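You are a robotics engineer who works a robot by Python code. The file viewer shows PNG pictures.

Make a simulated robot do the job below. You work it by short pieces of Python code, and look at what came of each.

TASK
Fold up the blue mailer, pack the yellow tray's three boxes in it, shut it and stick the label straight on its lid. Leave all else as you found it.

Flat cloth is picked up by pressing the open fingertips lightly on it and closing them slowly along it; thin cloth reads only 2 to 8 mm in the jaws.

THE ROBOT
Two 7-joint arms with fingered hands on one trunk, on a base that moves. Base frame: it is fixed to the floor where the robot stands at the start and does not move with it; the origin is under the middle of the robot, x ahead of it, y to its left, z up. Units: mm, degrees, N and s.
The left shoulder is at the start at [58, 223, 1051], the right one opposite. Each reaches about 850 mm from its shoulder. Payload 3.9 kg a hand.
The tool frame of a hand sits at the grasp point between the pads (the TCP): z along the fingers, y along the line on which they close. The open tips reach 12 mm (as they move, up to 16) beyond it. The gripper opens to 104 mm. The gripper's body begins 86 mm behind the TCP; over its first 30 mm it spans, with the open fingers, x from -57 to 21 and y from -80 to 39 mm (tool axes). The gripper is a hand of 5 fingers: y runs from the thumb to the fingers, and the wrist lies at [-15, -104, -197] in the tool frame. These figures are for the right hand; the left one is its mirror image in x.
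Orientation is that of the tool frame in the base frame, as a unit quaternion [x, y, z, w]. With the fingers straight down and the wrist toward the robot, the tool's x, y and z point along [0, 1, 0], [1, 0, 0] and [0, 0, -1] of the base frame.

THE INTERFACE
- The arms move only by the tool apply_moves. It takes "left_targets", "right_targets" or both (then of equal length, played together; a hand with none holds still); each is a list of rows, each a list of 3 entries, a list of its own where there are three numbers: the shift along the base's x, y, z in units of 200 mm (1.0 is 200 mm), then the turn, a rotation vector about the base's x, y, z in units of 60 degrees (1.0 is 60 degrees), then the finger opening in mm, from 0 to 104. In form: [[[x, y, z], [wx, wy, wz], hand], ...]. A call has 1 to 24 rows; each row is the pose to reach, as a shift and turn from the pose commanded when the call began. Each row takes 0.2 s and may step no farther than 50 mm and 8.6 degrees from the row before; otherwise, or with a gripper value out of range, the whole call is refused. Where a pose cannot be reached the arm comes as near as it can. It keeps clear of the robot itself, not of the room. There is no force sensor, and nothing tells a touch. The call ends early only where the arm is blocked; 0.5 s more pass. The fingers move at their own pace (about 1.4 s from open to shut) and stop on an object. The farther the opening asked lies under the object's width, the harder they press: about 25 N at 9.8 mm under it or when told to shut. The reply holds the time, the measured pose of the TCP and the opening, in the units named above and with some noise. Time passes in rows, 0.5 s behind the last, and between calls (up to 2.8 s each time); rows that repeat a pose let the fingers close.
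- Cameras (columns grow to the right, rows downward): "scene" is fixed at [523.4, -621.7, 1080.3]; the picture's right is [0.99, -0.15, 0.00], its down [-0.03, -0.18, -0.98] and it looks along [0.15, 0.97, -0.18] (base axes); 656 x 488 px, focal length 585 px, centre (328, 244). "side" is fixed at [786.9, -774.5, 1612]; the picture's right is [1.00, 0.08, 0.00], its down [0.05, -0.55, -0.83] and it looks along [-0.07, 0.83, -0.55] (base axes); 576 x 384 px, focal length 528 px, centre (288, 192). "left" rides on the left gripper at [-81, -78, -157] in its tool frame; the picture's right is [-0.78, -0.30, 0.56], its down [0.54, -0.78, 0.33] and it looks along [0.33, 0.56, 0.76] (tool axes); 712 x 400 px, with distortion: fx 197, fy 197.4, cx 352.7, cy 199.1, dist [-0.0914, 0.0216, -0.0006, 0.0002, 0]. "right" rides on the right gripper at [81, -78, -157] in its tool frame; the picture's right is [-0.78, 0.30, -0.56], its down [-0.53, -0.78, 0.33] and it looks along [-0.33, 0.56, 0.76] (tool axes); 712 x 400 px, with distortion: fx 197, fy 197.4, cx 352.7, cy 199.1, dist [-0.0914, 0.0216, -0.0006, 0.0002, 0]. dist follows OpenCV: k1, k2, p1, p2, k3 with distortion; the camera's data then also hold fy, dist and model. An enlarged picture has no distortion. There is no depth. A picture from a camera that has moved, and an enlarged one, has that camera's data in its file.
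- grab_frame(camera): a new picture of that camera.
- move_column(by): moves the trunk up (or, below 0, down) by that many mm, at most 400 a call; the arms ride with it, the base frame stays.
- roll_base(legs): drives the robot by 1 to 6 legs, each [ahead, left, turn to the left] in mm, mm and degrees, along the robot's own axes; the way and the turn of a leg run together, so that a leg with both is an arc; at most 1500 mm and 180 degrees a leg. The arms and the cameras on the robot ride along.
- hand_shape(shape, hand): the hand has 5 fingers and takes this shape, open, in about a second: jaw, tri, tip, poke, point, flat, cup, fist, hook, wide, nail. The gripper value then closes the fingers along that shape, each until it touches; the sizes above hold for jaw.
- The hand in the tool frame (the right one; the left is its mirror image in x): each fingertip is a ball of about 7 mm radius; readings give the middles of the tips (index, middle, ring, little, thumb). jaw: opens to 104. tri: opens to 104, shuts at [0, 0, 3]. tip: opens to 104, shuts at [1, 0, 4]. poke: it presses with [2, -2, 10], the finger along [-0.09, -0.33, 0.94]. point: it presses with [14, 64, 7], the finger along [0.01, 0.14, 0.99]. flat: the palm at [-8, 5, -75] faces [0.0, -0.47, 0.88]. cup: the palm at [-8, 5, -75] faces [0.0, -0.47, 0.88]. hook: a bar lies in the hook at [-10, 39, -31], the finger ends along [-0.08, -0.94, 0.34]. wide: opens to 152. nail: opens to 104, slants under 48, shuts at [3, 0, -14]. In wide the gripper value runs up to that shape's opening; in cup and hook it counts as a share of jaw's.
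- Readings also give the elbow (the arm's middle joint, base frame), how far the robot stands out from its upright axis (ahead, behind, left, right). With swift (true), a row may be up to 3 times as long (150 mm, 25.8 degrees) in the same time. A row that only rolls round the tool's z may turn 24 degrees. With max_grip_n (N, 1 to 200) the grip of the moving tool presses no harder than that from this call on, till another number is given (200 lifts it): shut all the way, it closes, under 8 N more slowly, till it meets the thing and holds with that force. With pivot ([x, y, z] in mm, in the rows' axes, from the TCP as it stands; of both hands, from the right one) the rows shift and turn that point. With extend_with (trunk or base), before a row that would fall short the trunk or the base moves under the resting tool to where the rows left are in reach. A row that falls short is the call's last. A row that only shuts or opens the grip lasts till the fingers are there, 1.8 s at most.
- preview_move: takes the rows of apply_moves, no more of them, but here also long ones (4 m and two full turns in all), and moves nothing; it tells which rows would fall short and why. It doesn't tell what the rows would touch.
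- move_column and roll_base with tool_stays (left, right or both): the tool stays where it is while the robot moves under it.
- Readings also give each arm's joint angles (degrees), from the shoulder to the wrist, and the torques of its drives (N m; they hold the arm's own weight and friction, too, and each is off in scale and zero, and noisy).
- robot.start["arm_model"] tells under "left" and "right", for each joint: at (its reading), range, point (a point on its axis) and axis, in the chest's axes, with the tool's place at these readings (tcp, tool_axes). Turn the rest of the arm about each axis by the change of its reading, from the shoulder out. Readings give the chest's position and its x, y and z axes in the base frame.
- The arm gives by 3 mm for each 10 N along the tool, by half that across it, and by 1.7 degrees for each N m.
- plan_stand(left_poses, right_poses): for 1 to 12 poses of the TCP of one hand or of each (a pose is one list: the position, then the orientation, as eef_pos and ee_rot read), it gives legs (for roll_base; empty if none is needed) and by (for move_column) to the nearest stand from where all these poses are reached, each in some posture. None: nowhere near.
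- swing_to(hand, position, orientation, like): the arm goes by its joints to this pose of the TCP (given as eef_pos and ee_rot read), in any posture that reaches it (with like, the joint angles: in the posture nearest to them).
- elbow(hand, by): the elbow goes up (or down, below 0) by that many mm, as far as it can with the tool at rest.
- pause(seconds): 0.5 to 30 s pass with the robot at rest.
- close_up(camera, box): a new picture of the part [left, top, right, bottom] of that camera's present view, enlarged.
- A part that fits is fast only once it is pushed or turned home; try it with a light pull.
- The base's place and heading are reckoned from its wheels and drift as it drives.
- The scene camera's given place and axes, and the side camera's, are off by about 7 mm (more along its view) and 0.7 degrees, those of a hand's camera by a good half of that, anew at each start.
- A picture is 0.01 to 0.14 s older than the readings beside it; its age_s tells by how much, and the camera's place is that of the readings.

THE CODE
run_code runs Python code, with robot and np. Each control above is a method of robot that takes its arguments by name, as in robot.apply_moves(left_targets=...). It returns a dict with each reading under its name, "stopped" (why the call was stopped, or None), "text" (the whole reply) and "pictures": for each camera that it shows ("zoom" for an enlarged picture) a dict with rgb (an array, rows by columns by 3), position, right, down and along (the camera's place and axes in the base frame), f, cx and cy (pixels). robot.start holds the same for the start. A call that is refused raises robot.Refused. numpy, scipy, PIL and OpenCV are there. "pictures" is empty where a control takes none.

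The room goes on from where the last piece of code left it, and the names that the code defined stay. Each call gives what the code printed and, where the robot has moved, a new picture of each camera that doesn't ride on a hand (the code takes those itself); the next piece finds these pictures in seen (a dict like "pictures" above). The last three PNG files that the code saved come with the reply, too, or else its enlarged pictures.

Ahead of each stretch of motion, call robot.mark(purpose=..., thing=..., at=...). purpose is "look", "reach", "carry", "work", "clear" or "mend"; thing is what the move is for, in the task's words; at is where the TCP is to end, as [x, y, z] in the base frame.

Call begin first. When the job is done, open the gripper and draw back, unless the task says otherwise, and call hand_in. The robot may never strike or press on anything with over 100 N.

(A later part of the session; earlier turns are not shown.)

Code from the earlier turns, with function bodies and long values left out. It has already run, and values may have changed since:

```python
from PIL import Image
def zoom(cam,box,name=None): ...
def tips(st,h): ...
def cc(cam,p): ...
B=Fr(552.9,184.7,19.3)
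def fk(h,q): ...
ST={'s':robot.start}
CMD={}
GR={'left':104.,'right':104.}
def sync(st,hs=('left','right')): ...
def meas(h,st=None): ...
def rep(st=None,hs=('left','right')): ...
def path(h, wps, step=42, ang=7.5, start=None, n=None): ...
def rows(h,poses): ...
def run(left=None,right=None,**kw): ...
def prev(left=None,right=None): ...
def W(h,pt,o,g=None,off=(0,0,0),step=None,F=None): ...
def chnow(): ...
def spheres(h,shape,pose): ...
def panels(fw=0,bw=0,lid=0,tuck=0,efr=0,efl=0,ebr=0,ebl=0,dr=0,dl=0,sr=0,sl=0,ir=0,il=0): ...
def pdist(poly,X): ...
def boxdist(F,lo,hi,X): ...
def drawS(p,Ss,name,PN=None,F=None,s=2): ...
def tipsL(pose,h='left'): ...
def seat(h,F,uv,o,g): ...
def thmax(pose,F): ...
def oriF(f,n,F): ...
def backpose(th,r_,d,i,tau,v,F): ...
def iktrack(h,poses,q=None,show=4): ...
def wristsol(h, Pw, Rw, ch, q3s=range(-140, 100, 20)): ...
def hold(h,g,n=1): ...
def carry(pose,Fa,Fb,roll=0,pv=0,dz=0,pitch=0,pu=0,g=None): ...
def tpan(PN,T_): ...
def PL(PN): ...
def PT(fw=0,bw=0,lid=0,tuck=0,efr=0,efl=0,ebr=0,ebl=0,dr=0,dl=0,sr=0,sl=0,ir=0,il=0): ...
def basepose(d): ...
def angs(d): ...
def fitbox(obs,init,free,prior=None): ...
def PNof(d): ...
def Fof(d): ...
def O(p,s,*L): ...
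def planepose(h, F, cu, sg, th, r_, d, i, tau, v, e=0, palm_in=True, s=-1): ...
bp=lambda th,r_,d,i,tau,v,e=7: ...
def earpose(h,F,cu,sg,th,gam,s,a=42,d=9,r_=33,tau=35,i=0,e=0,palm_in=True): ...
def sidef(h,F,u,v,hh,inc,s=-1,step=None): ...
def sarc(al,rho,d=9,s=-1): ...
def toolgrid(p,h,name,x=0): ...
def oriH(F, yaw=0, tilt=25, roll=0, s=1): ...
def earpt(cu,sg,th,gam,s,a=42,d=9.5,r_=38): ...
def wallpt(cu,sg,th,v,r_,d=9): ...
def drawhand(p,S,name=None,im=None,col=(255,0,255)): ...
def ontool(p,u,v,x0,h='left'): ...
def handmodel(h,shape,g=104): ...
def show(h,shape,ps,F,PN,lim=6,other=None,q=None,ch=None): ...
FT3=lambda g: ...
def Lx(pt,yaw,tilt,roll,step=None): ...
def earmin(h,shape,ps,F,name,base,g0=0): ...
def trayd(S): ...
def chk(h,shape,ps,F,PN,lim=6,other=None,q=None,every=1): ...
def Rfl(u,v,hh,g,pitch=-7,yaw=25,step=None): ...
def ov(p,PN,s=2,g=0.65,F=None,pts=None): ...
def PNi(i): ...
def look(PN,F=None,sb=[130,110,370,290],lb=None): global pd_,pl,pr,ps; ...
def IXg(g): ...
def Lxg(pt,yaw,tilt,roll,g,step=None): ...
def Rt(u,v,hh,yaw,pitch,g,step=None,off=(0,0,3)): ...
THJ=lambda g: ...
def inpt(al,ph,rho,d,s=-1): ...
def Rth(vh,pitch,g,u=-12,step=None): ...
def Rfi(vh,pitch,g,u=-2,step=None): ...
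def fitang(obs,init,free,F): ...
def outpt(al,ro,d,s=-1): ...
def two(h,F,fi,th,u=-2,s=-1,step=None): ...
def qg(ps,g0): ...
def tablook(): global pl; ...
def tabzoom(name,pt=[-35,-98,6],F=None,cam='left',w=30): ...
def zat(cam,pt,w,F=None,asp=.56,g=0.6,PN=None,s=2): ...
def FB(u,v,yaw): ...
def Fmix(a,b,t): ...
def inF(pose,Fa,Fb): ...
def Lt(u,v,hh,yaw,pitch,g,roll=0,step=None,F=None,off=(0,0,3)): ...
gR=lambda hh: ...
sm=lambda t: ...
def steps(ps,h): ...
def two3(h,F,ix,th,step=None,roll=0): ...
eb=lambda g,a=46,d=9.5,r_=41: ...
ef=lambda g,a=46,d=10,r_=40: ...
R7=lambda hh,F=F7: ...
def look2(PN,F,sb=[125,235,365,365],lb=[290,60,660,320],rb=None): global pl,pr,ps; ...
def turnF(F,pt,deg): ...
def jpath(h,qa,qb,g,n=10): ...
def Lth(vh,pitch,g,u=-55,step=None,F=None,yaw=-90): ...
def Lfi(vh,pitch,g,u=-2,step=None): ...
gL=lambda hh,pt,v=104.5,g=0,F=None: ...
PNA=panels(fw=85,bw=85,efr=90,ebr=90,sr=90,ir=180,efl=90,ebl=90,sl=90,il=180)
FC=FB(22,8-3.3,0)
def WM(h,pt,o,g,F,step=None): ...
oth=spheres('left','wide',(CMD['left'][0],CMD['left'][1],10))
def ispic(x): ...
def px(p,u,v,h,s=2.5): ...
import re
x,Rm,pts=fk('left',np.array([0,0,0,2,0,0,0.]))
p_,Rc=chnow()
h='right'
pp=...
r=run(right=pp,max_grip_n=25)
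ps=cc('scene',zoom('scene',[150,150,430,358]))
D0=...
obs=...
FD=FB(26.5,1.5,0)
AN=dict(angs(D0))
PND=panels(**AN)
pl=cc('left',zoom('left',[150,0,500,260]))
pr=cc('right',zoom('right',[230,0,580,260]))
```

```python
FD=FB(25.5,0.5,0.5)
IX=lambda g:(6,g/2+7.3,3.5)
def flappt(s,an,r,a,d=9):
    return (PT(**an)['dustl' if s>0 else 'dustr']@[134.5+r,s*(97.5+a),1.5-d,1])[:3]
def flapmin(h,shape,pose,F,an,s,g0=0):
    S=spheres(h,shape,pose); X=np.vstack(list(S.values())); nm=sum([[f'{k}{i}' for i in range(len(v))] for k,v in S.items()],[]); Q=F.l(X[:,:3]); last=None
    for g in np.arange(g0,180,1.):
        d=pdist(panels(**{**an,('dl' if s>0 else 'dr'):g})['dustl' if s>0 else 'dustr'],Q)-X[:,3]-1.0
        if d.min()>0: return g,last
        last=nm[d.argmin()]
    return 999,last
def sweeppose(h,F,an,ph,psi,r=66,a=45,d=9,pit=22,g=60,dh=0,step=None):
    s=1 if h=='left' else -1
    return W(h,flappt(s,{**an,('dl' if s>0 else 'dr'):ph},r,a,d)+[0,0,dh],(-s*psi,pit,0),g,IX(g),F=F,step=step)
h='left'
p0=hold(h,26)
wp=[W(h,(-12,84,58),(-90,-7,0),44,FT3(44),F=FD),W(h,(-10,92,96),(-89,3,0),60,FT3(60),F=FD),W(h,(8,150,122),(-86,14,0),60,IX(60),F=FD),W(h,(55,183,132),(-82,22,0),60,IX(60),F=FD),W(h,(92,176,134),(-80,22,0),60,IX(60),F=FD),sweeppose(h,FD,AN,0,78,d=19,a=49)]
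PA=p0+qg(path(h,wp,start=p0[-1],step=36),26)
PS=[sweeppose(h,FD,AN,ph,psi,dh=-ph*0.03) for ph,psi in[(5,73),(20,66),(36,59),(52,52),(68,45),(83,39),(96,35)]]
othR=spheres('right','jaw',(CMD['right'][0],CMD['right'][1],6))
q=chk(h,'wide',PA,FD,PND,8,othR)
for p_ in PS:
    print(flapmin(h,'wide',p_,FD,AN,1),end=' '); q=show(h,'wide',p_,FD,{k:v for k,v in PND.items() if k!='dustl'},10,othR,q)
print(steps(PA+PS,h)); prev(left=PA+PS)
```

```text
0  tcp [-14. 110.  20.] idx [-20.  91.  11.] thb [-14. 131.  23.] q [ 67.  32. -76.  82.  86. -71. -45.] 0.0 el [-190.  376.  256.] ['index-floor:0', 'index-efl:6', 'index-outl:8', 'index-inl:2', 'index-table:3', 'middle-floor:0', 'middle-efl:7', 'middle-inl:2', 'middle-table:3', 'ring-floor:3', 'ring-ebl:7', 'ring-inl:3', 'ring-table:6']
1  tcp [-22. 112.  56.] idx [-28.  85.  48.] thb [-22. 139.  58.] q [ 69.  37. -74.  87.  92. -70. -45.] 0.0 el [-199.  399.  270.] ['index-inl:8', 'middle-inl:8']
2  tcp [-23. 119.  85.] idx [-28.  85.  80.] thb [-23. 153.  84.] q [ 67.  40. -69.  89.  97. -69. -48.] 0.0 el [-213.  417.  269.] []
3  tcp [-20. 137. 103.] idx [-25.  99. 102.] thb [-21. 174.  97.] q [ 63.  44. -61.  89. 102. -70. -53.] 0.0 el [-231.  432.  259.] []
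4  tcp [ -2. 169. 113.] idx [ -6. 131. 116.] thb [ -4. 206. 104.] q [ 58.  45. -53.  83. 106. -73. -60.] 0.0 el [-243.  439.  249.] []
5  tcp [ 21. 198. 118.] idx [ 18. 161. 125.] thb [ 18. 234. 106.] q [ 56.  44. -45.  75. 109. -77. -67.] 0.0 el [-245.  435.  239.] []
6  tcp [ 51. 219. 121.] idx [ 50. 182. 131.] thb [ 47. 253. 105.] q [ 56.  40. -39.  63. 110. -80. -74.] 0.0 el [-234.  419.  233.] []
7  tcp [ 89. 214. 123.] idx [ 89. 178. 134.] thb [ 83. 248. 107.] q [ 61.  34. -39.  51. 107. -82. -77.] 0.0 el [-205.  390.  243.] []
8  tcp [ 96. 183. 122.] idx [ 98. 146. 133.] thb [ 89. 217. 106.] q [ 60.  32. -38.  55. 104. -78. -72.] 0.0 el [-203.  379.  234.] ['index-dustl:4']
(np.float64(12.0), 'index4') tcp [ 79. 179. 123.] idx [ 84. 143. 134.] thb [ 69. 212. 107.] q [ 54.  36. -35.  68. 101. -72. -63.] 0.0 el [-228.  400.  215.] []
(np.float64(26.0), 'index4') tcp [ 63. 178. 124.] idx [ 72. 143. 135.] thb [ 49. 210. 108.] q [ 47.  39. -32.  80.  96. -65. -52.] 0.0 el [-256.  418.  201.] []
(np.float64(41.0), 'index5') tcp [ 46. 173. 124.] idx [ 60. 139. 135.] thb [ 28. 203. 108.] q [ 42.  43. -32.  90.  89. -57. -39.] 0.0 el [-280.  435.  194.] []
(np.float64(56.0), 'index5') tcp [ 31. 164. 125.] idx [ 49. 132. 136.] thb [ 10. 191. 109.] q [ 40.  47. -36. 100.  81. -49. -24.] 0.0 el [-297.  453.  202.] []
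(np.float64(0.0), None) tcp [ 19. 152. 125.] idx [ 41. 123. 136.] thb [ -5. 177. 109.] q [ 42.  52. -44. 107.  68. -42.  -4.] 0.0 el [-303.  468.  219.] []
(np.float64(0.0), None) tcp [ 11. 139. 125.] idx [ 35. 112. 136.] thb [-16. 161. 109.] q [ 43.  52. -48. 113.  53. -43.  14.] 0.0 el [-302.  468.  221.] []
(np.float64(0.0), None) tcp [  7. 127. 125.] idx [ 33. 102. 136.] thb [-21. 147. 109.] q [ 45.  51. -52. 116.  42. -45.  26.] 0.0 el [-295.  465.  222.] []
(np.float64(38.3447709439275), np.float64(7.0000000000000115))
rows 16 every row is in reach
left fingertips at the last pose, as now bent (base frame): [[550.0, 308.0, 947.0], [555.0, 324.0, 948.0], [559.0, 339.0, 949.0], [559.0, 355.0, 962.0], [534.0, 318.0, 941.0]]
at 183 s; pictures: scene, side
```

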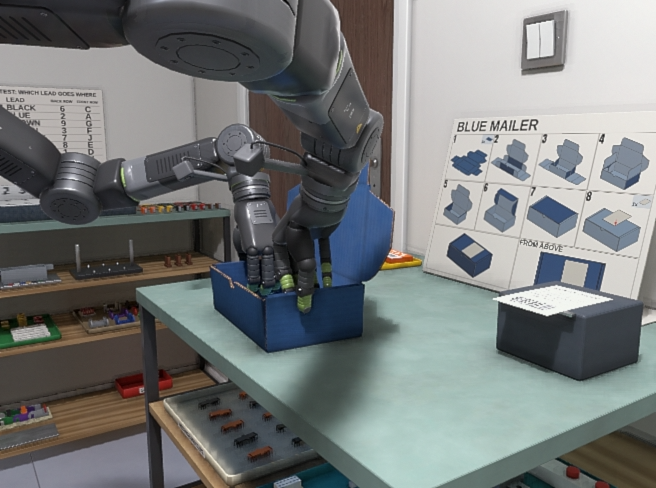

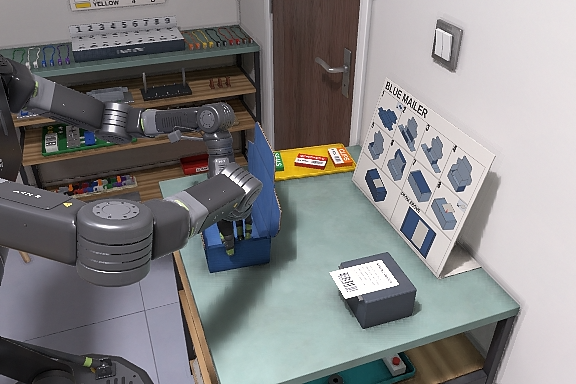

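```python
def sweeppose(h,F,an,ph,psi,r=64,a=45,d=9,pit=22,g=60,dh=0,ro=12,step=None):
    s=1 if h=='left' else -1
    return W(h,flappt(s,{**an,('dl' if s>0 else 'dr'):ph},r,a,d)+[0,0,dh],(-s*psi,pit,-s*ro),g,IX(g),F=F,step=step)
h='left'
pm,Rm_=meas(h); p0=[(pm+[0,0,-1],CMD[h][1],26.),(pm+[0,0,3],CMD[h][1],30.)]
wp=[W(h,(-4,82,58),(-90,-7,0),44,FT3(44),F=FD),W(h,(-4,92,96),(-89,3,-2),60,FT3(60),F=FD),W(h,(8,150,122),(-86,14,-6),60,IX(60),F=FD),W(h,(55,183,132),(-82,22,-10),60,IX(60),F=FD),W(h,(92,176,133),(-80,22,-12),60,IX(60),F=FD),sweeppose(h,FD,AN,0,78,d=17,a=48)]
PA=p0+qg(path(h,wp,start=p0[-1],step=36),30)
SW=[(5,73),(20,66),(36,59),(52,52),(68,45),(83,39),(96,35)]
PS=[sweeppose(h,FD,AN,ph,psi,dh=-ph*0.03,ro=12-ph*0.05) for ph,psi in SW]
q=chk(h,'wide',PA,FD,PND,8,othR)
for (ph,_),p_ in zip(SW,PS):
    print(flapmin(h,'wide',p_,FD,AN,1,max(ph-8,0)),end=' '); q=show(h,'wide',p_,FD,{k:v for k,v in PND.items() if k!='dustl'},10,othR,q)
print(steps(PA+PS,h))
```

```text
0  tcp [-11. 104.  24.] idx [-17.  85.  15.] thb [-11. 125.  27.] q [ 68.  31. -77.  81.  86. -71. -45.] 0.0 el [-186.  371.  260.] ['index-floor:5', 'index-inl:8', 'index-table:8', 'middle-floor:5', 'middle-table:8', 'ring-floor:8', 'thumb-outl:6']
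1  tcp [-11. 104.  28.] idx [-17.  83.  19.] thb [-11. 127.  32.] q [ 69.  31. -78.  82.  87. -70. -44.] 0.0 el [-184.  373.  265.] []
2  tcp [-15. 110.  62.] idx [-21.  81.  55.] thb [-15. 139.  64.] q [ 69.  36. -74.  85.  93. -70. -46.] 0.0 el [-196.  396.  272.] []
3  tcp [-16. 120.  88.] idx [-21.  86.  84.] thb [-16. 155.  87.] q [ 67.  40. -68.  86.  99. -71. -50.] 0.0 el [-210.  413.  269.] []
4  tcp [-13. 140. 104.] idx [-18. 102. 104.] thb [-15. 178.  98.] q [ 63.  42. -61.  84. 104. -73. -54.] 0.0 el [-225.  426.  260.] []
5  tcp [  2. 173. 113.] idx [ -2. 136. 117.] thb [ -1. 210. 104.] q [ 61.  43. -54.  77. 109. -77. -61.] 0.0 el [-233.  430.  252.] []
6  tcp [ 23. 201. 118.] idx [ 21. 164. 126.] thb [ 18. 237. 105.] q [ 59.  41. -48.  67. 113. -82. -66.] 0.0 el [-230.  424.  246.] []
7  tcp [ 52. 219. 120.] idx [ 53. 183. 132.] thb [ 45. 253. 105.] q [ 61.  36. -43.  52. 113. -86. -71.] 0.0 el [-212.  402.  246.] []
8  tcp [ 88. 213. 121.] idx [ 91. 177. 133.] thb [ 79. 247. 105.] q [ 68.  28. -42.  34. 109. -90. -75.] 0.0 el [-177.  359.  267.] []
9  tcp [ 91. 181. 119.] idx [ 95. 145. 131.] thb [ 81. 214. 104.] q [ 65.  27. -41.  41. 107. -85. -69.] 0.0 el [-181.  357.  252.] []
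(np.float64(5.0), 'index12') tcp [ 77. 179. 120.] idx [ 84. 143. 132.] thb [ 63. 211. 104.] q [ 58.  33. -38.  57. 106. -78. -60.] 0.0 el [-209.  384.  228.] []
(np.float64(20.0), 'index12') tcp [ 60. 177. 121.] idx [ 72. 143. 133.] thb [ 44. 207. 105.] q [ 50.  37. -34.  71. 101. -71. -49.] 0.0 el [-241.  407.  206.] []
(np.float64(36.0), 'index12') tcp [ 44. 172. 121.] idx [ 59. 139. 133.] thb [ 24. 200. 106.] q [ 44.  40. -31.  84.  95. -63. -38.] 0.0 el [-270.  424.  192.] []
(np.float64(52.0), 'index12') tcp [ 30. 163. 122.] idx [ 49. 132. 134.] thb [  7. 189. 106.] q [ 39.  44. -32.  94.  87. -55. -25.] 0.0 el [-292.  440.  189.] []
(np.float64(68.0), 'index8') tcp [ 18. 151. 122.] idx [ 40. 123. 134.] thb [ -8. 174. 106.] q [ 39.  49. -39. 103.  77. -45.  -8.] 0.0 el [-304.  459.  204.] []
(np.float64(84.0), 'index8') tcp [ 10. 138. 122.] idx [ 35. 112. 134.] thb [-18. 158. 106.] q [ 42.  52. -45. 110.  62. -41.  11.] 0.0 el [-305.  467.  216.] []
(np.float64(98.0), 'index8') tcp [  6. 126. 122.] idx [ 33. 102. 134.] thb [-23. 144. 106.] q [ 43.  52. -49. 113.  51. -42.  24.] 0.0 el [-300.  466.  219.] []
(np.float64(37.80070456104106), np.float64(7.045509472880555))
at 183 s; pictures: none, as the robot has not moved
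```

```python
robot.mark(purpose='reach',thing="mailer's left dust flap",at=PA[-1][0].round(0).tolist())
r=run(left=PA); rep(r,['right']); tqL=np.array(r['left_joint torques'])
print(FD.l(tips(r,'left')).round(1).tolist(),FD.l(tips(r,'right')).round(1).tolist())
pr=cc('right',zoom('right',[330,0,680,230])); Image.fromarray(ov(pr,PND,F=FD,g=0.6)).save('a.png')
pa,ia=zat('right',(0,99,3),60,F=FD,g=0.55); Image.fromarray(ia).save('b.png')
pl=cc('left',robot.grab_frame(camera='left')['pictures']['left']); Image.fromarray(ov(pl,PND,F=FD,g=0.6)).save('c.png')
```

```text
time_s: 185.5
left_eef_pos: [532.8, 366.6, 929.1]
left_ee_rot: [0.971, 0.192, -0.043, 0.135]
left_grip_width: 63.2
left_shape: wide
left_fingertips: [[-6.2, 40.1, 3.7], [10.6, 40.9, 3.0], [27.6, 36.3, -1.5], [42.8, 42.2, -12.9], [0.5, -37.6, 2.5]]
left_joint angles: [51.0, 28.4, -24.5, 68.4, 90.6, -96.3, -62.1]
left_joint torques: [16.24, 4.66, 3.61, 4.61, 0.95, 0.33, 0.14]
left_elbow: [222.8, 460.2, 1012.8]
right_eef_pos: [587.6, 112.5, 890.5]
right_ee_rot: [-0.175, 0.984, -0.021, 0.019]
right_grip_width: 3.7
right_shape: jaw
right_fingertips: [[8.8, 14.9, 6.6], [-9.7, 9.2, 4.6], [-27.0, 4.0, -0.8], [-42.4, 2.3, -12.7], [6.9, -4.5, -0.1]]
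right_joint angles: [87.5, 34.3, -101.2, 86.3, 113.0, -50.4, -51.3]
right_joint torques: [18.09, -0.75, 7.52, 0.21, 0.35, 0.31, 0.09]
right_elbow: [514.0, -243.3, 1165.2]
left joints allow a turn about the tool's z of: [50.0, -240.0]
trunk travel left (down, up): [-305.0, 86.0]
robot x, y, heading: [106.8, 26.5, 18.9]
stands out: [592.0, 364.0, 445.0, 465.0]
chest position: [87.3, 21.7, 1191.1]
chest axes: [[0.9456, 0.324, -0.0299], [-0.3242, 0.946, 0.0003], [0.0284, 0.0095, 0.9996]]
stopped in row 9 (right hand): the arm was blocked; the commanded pose is now the measured one
rows 10
STOPPED stopped in row 9 (right hand): the arm was blocked; the commanded pose is now the measured one
left tcp [ 41.2 178.3 109.1] err [-74.3  -4.3 -10.2] rot [  8.   -3.2 -11.7] grip 63.2 q [51, 28, -24, 68, 91, -96, -62] elb [-220.  369.  193.]
STOPPED stopped in row 9 (right hand): the arm was blocked; the commanded pose is now the measured one
right tcp [  8.9 -79.6  70.5] err [ 3.9 23.7 18.5] rot [ 3.3 -1.7  1. ] grip 3.7 q [88, 34, -101, 86, 113, -50, -51] elb [-178. -391.  345.]
[[13.0, 137.8, 116.2], [29.8, 137.6, 114.8], [46.9, 143.7, 115.7], [63.7, 141.3, 126.1], [15.1, 213.4, 97.4]] [[-26.0, -65.5, 62.9], [-7.5, -70.9, 65.8], [9.6, -75.7, 71.9], [24.7, -76.8, 84.3], [-24.2, -84.5, 70.6]]
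at 186 s; pictures: scene, side, a.png, b.png, c.png
```

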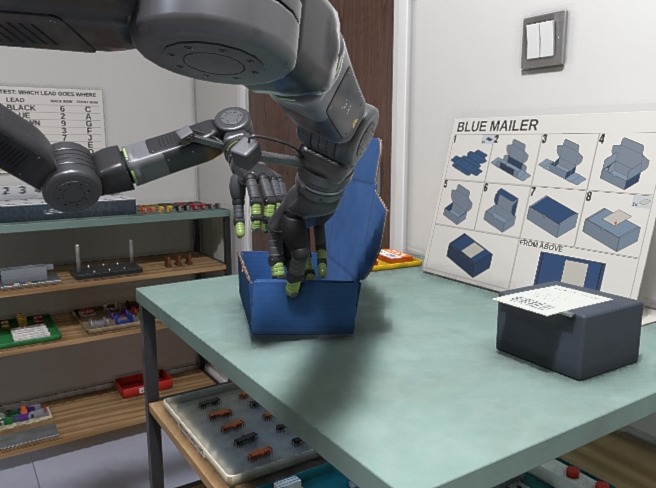

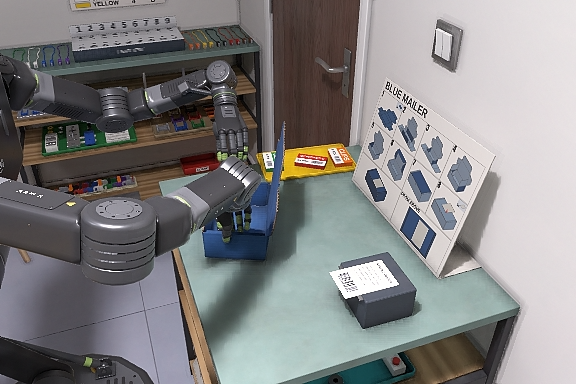

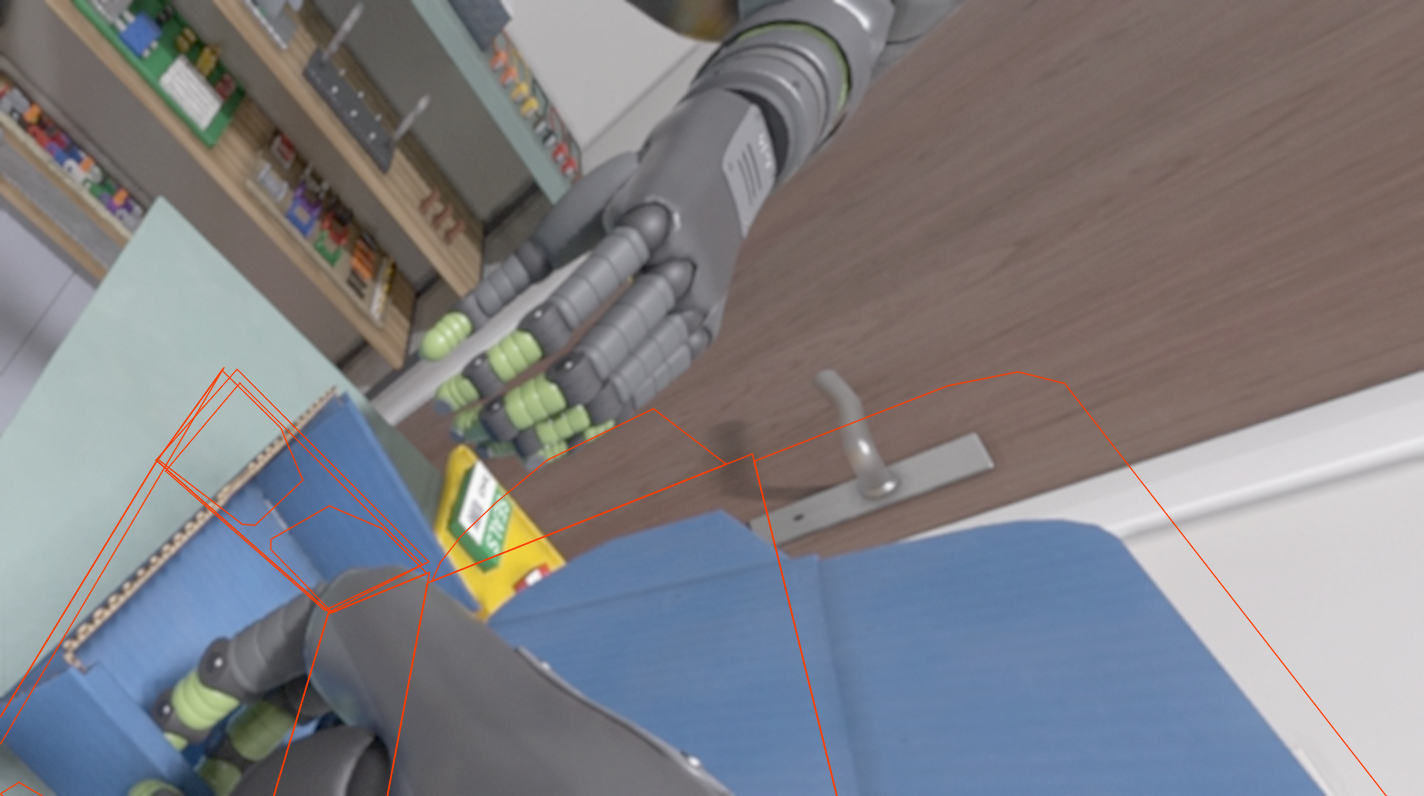

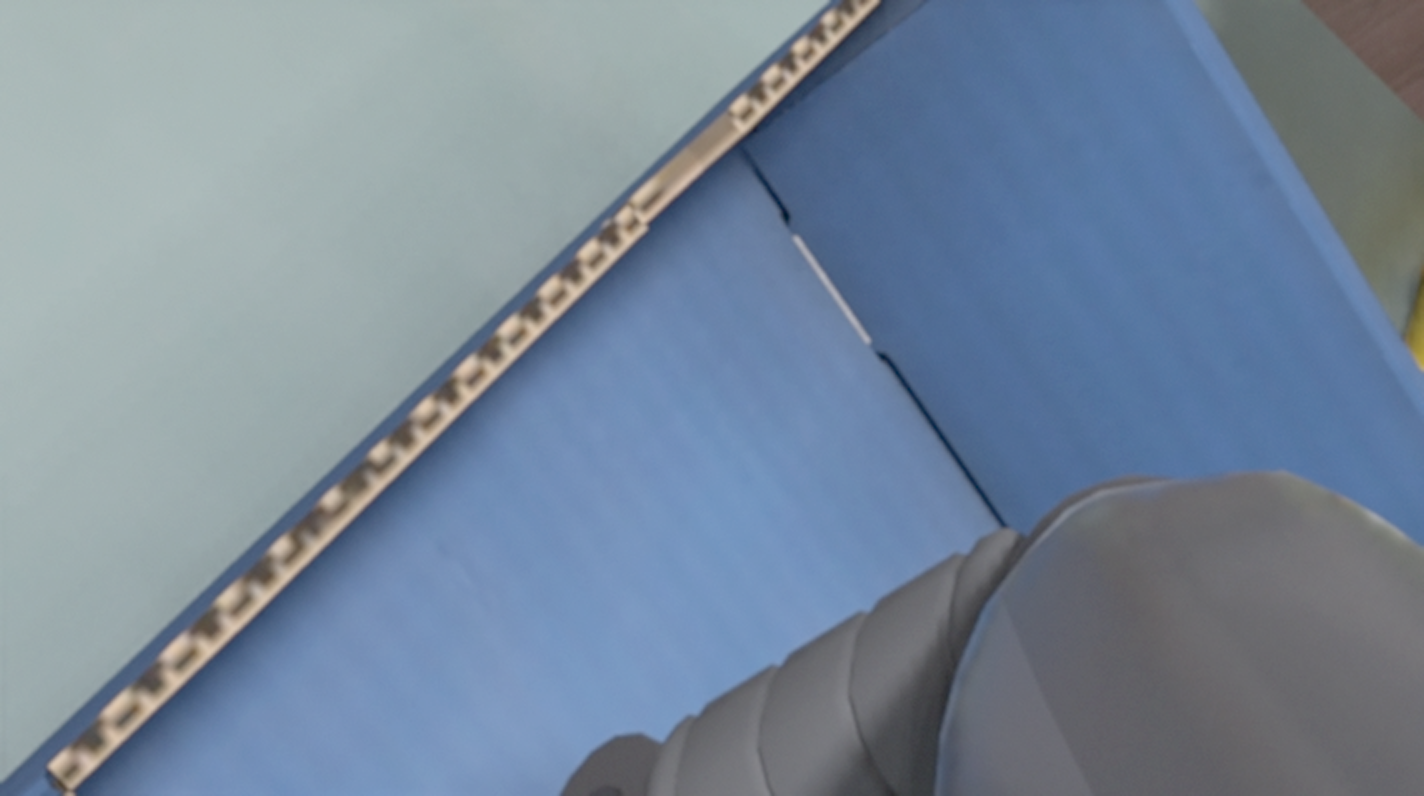

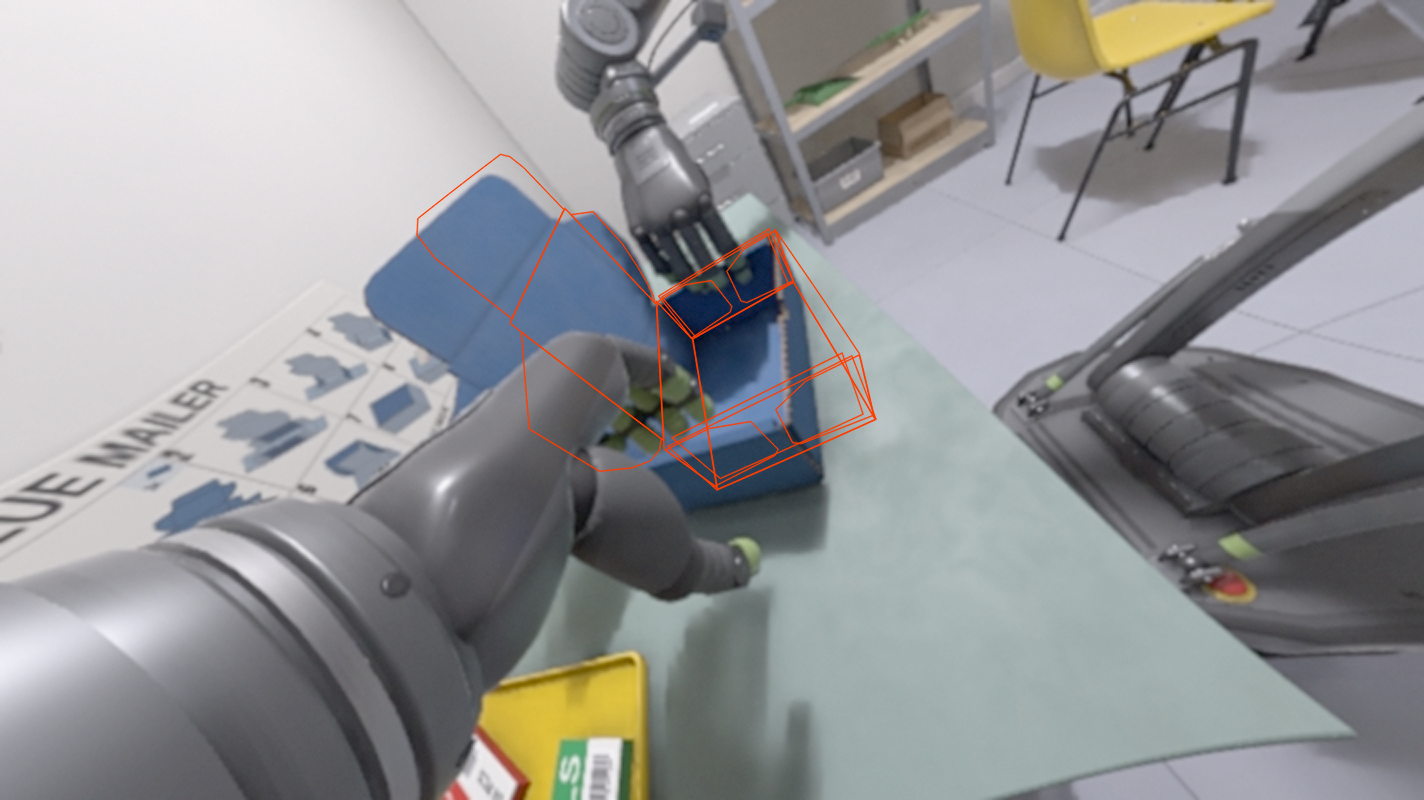

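```python
sync(ST['s']); GR['left']=60.
ps=cc('scene',zoom('scene',[170,125,470,348])); Image.fromarray(ov(ps,{},F=FD,g=0.65)).save('a.png')
pd_=cc('side',zoom('side',[150,105,390,265])); Image.fromarray(ov(pd_,{},F=FD,g=0.8,s=2.5)).save('b.png')
pl=cc('left',zoom('left',[160,70,480,290])); Image.fromarray(ov(pl,{},F=FD,g=0.55)).save('c.png')
print(ps['rgb'].shape,pd_['rgb'].shape,pl['rgb'].shape)
```

```text
(488, 656, 3) (384, 576, 3) (398, 712, 3)
at 186 s; pictures: a.png, b.png, c.png
```

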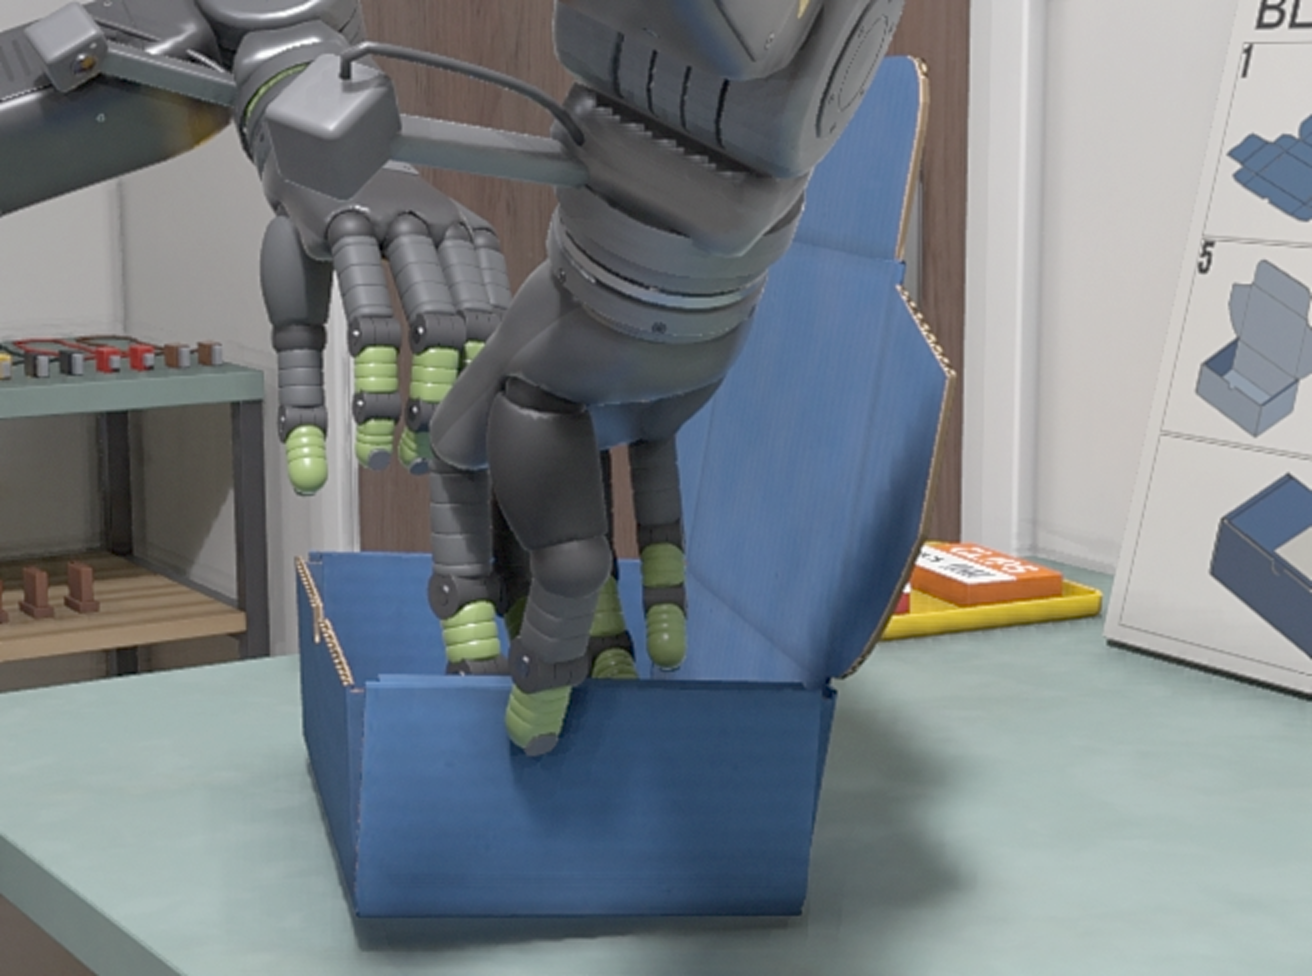

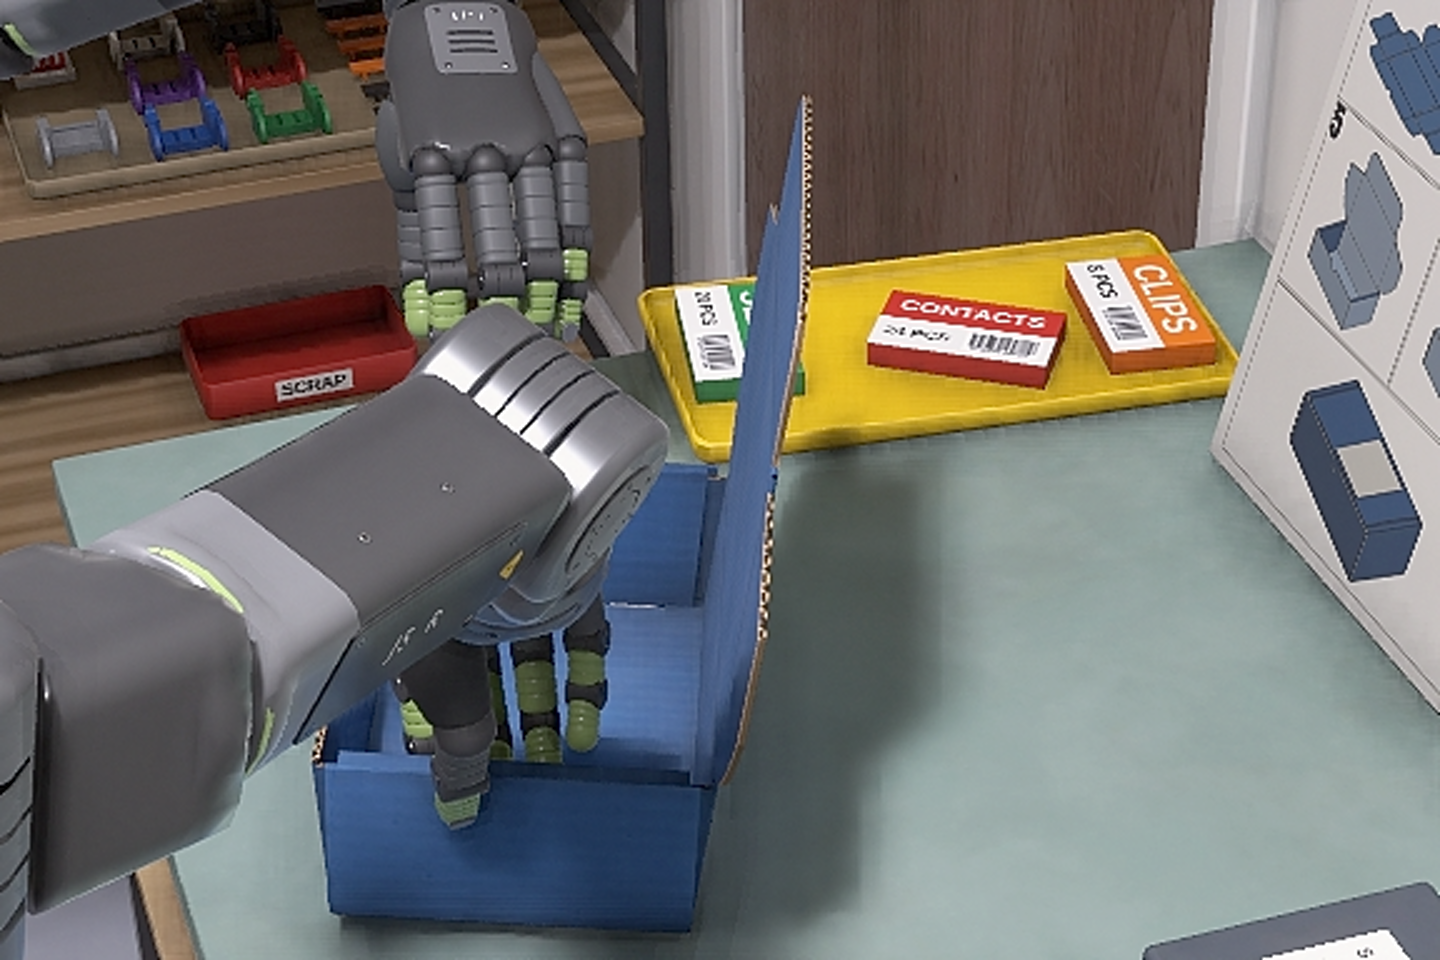

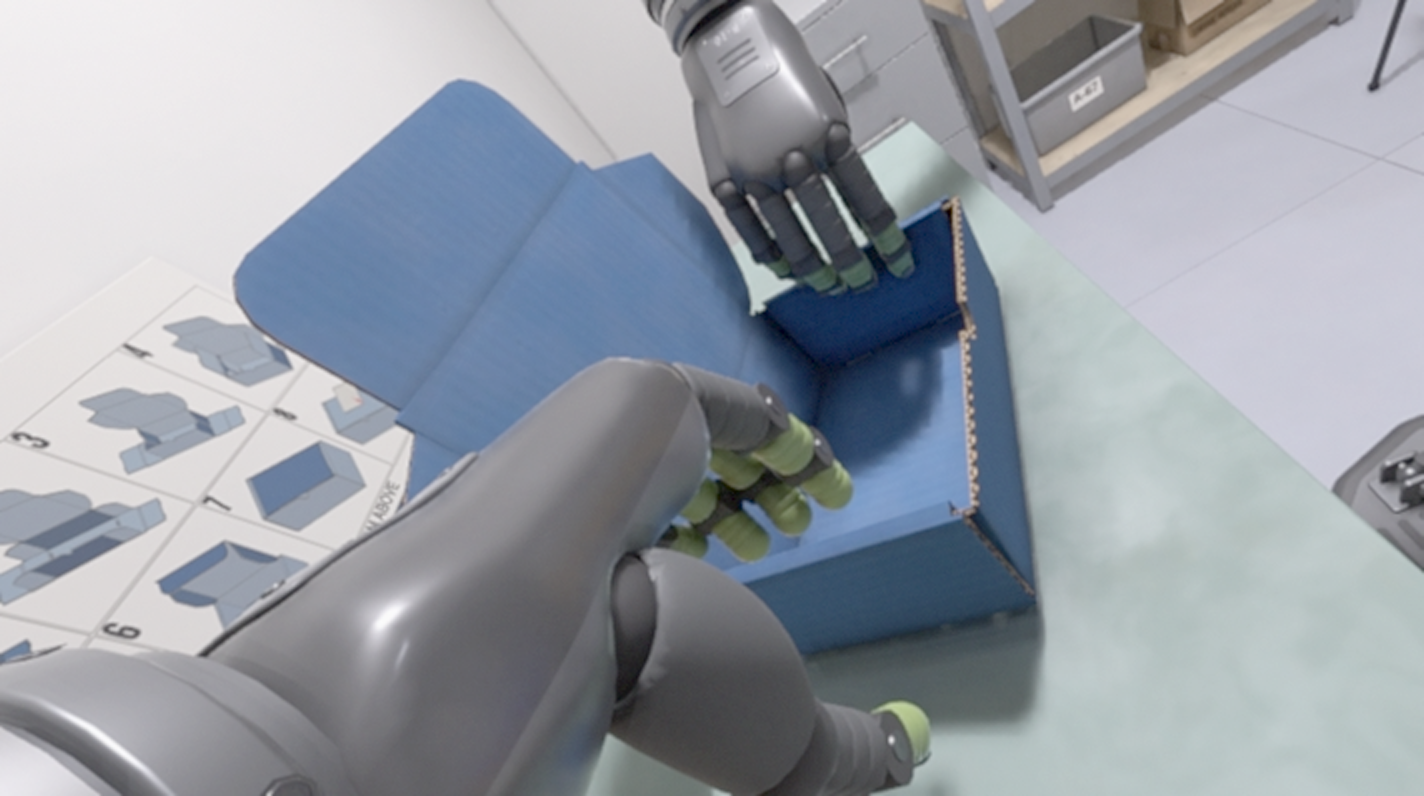

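```python
obs=O(ps,2,(357,915,'outr',(-67.5,-107.5,0.5)),(803,914,'outr',(67.5,-107.5,0.5)),(367,684,'outr',(-68,-177.5,0.5)),(836,691,'outr',(68,-177.5,0.5)),(299,557,'front',(-134.5,105.5,1.5)),(304,735,'front',(-67,105.5,0.5)),(950,375,'dustr',(237,-156,1.5)),(921,540,'dustr',(192,-156,1.5)),(904,263,'lid',(264.5,-97.5,1.5)))
obs+=O(pl,2,(1035,597,'outl',(-67.5,107.5,0.5)),(975,513,'front',(-134.5,105.5,1.5)),(955,200,'front',(-134.5,-105.5,1.5)),(582,162,'lid',(264.5,-97.5,1.5)),(397,422,'lid',(264.5,97.5,1.5)),(652,153,'dustr',(237,-156,1.5)))
obs+=O(pd_,2.5,(331,912,'outr',(-67.5,-107.5,0.5)),(691,931,'outr',(67.5,-107.5,0.5)))
d=fitbox(obs,{**D0,'u':55,'v':15,'yaw':-17},['u','v','h','yaw','pitch','roll','fw','bw','lid','dr'])
PNx=PNof(d)
print('floor corners',PNx['floor'].round(1).tolist())
Image.fromarray(ov(ps,PNx,F=B,g=0.65)).save('a.png'); Image.fromarray(ov(pl,PNx,F=B,g=0.55)).save('b.png')
print(B.l(tips(ST['s'],'right')).round(1).tolist())
```

```text
{'u': 46.4, 'v': 23.4, 'h': 4.8, 'yaw': -13.8, 'pitch': 4.5, 'roll': -0.5, 'fw': 86.6, 'bw': 87.3, 'lid': -4.1, 'dr': -0.6} res [1.4 0.5 2.  3.3 1.  3.1 2.3 0.2 2.2 3.5 2.  1.1 1.6 0.8 2.4 0.3 0.6]
floor corners [[-43.9, -65.1, 12.5], [85.8, -97.0, 2.0], [136.9, 111.9, 0.1], [7.2, 143.7, 10.6]]
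[[0.1, -65.2, 62.9], [18.6, -70.5, 65.8], [35.8, -75.1, 71.9], [50.8, -76.0, 84.3], [2.1, -84.2, 70.6]]
at 186 s; pictures: a.png, b.png
```

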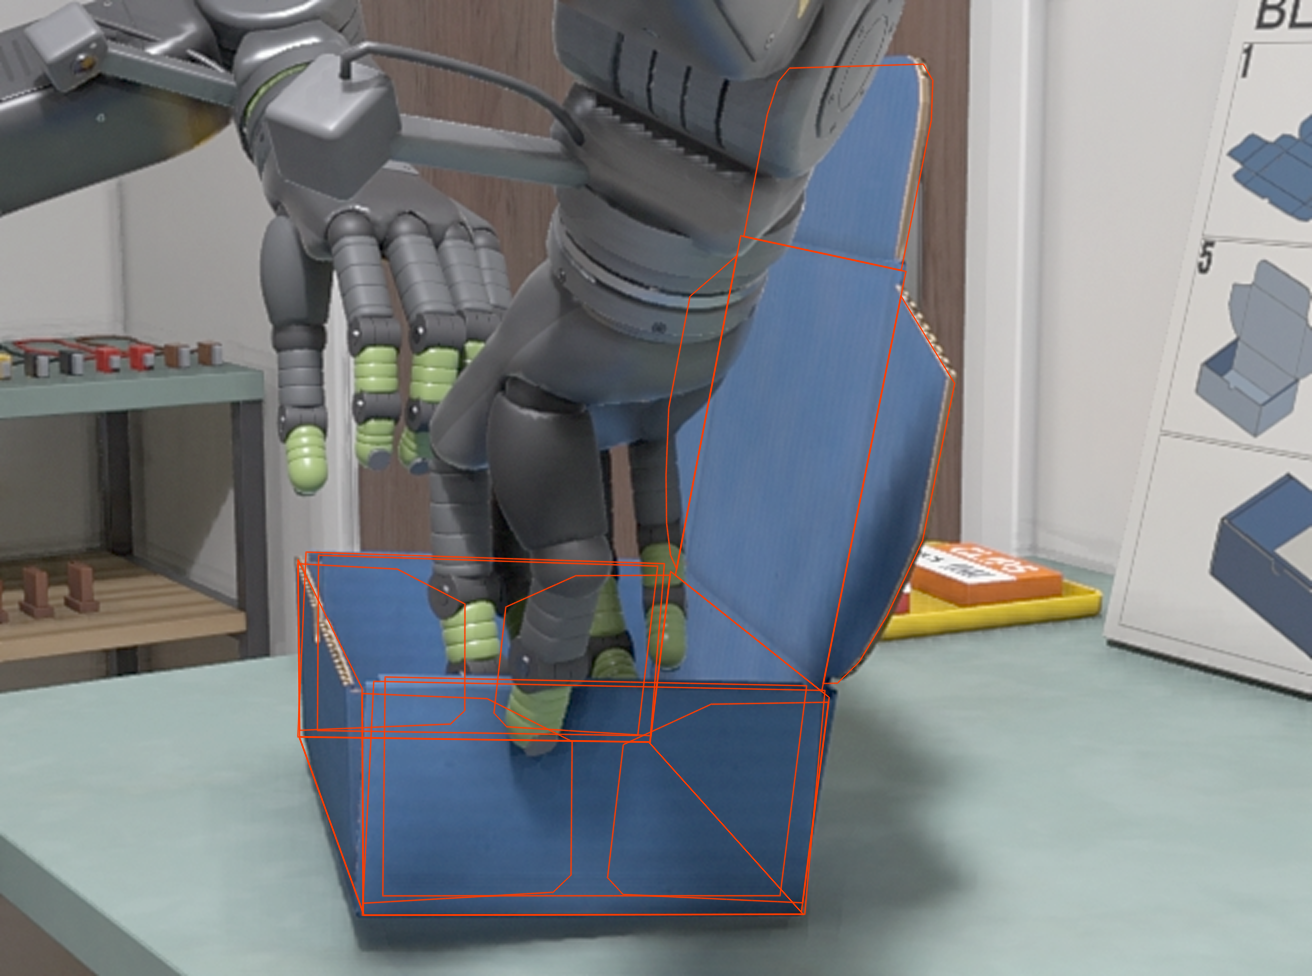

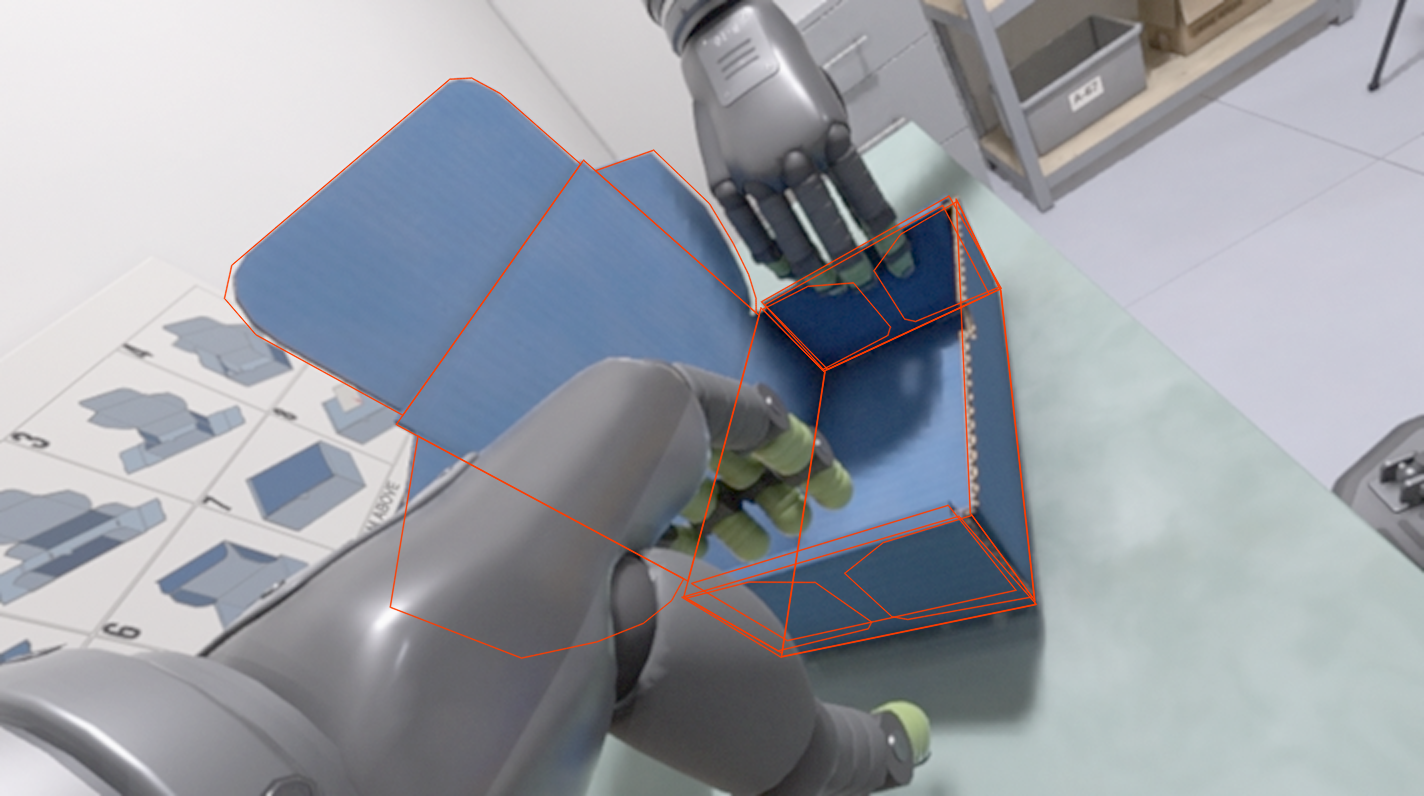

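```python
Tb=basepose(d); Tt=basepose({**D0,'u':25,'v':2})
def movewith(pose,Ta,Tb_):
    M=Tb_@np.linalg.inv(Ta); return (B.w((M@np.r_[B.l(pose[0]),1])[:3]),B.R@M[:3,:3]@B.R.T@pose[1],pose[2])
e=movewith((*CMD['right'],0.),Tb,Tt); print(B.l(e[0]).round(1))
PRm=path('right',[(e[0]+[0,0,1],e[1],0.)],n=4)+[(e[0]+[0,0,-6],e[1],0.)]
FD=FB(25,2,0)
PLm=path('left',[W('left',(30,176,126),(-84,18,-8),60,IX(60),F=FD),W('left',(66,184,132),(-81,22,-11),60,IX(60),F=FD)],n=5)
chk('left','wide',PLm,B,PNx,15); chk('left','wide',PLm[2:],FD,PND,15); print(steps(PRm,'right'),steps(PLm,'left'))
robot.mark(purpose='mend',thing='blue mailer (set it down square again)',at=PRm[-1][0].round(0).tolist())
r=run(left=PLm,right=PRm); print(FD.l(tips(r,'right')).round(1).tolist())
ps=cc('scene',zoom('scene',[170,125,470,348])); Image.fromarray(ov(ps,PND,F=FD,g=0.65)).save('a.png')
pl=cc('left',zoom('left',[200,80,520,300])); Image.fromarray(ov(pl,PND,F=FD,g=0.55)).save('b.png')
pr=cc('right',zoom('right',[230,0,580,260])); Image.fromarray(ov(pr,PND,F=FD,g=0.6)).save('c.png')
```

```text
[   8.  -107.5   63.6]
0  tcp [ 44. 196. 113.] idx [ 41. 159. 120.] thb [ 40. 232. 101.] q [ 61.  40. -51.  66. 113. -82. -67.] 0.0 el [-223.  421.  249.] []
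1  tcp [ 51. 209. 116.] idx [ 49. 172. 124.] thb [ 46. 245. 103.] q [ 60.  41. -49.  64. 114. -83. -68.] 0.0 el [-225.  422.  248.] []
2  tcp [ 59. 216. 118.] idx [ 58. 179. 127.] thb [ 53. 251. 104.] q [ 60.  40. -47.  61. 114. -84. -69.] 0.0 el [-222.  419.  247.] []
3  tcp [ 72. 220. 119.] idx [ 73. 184. 130.] thb [ 65. 255. 104.] q [ 61.  38. -45.  55. 113. -86. -70.] 0.0 el [-213.  408.  248.] []
4  tcp [ 89. 222. 120.] idx [ 91. 186. 132.] thb [ 81. 256. 105.] q [ 63.  34. -43.  46. 112. -88. -72.] 0.0 el [-199.  391.  252.] []
0  tcp [ 34. 214. 118.] idx [ 33. 177. 127.] thb [ 28. 249. 104.] q [ 60.  40. -47.  61. 114. -84. -69.] 0.0 el [-222.  419.  247.] ['ring-dustl:14']
1  tcp [ 47. 218. 119.] idx [ 48. 182. 130.] thb [ 40. 253. 104.] q [ 61.  38. -45.  55. 113. -86. -70.] 0.0 el [-213.  408.  248.] []
2  tcp [ 64. 220. 120.] idx [ 66. 184. 132.] thb [ 56. 254. 105.] q [ 63.  34. -43.  46. 112. -88. -72.] 0.0 el [-199.  391.  252.] []
(np.float64(7.131405682339991), np.float64(3.622659835202049)) (np.float64(18.39838827406785), np.float64(2.6683500115009355))
rows 5
left tcp [ 87.5 223.2 120.9] err [-1.7  1.2  0.6] rot [-0.4  0.2  0.8] grip 61.9 q [57, 28, -20, 48, 93, -96, -68] elb [-201.  369.  221.]
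right tcp [   7.8 -107.3   61.3] err [-0.3  0.2  3.7] rot [ 0.2  0.4 -0.1] grip 3.2 q [85, 37, -99, 85, 116, -56, -71] elb [-188. -404.  337.]
[[-22.1, -98.0, 55.8], [-8.2, -98.1, 55.8], [7.4, -95.4, 62.8], [21.6, -96.1, 78.1], [-19.1, -117.7, 60.7]]
at 188 s; pictures: scene, side, a.png, b.png, c.png
```

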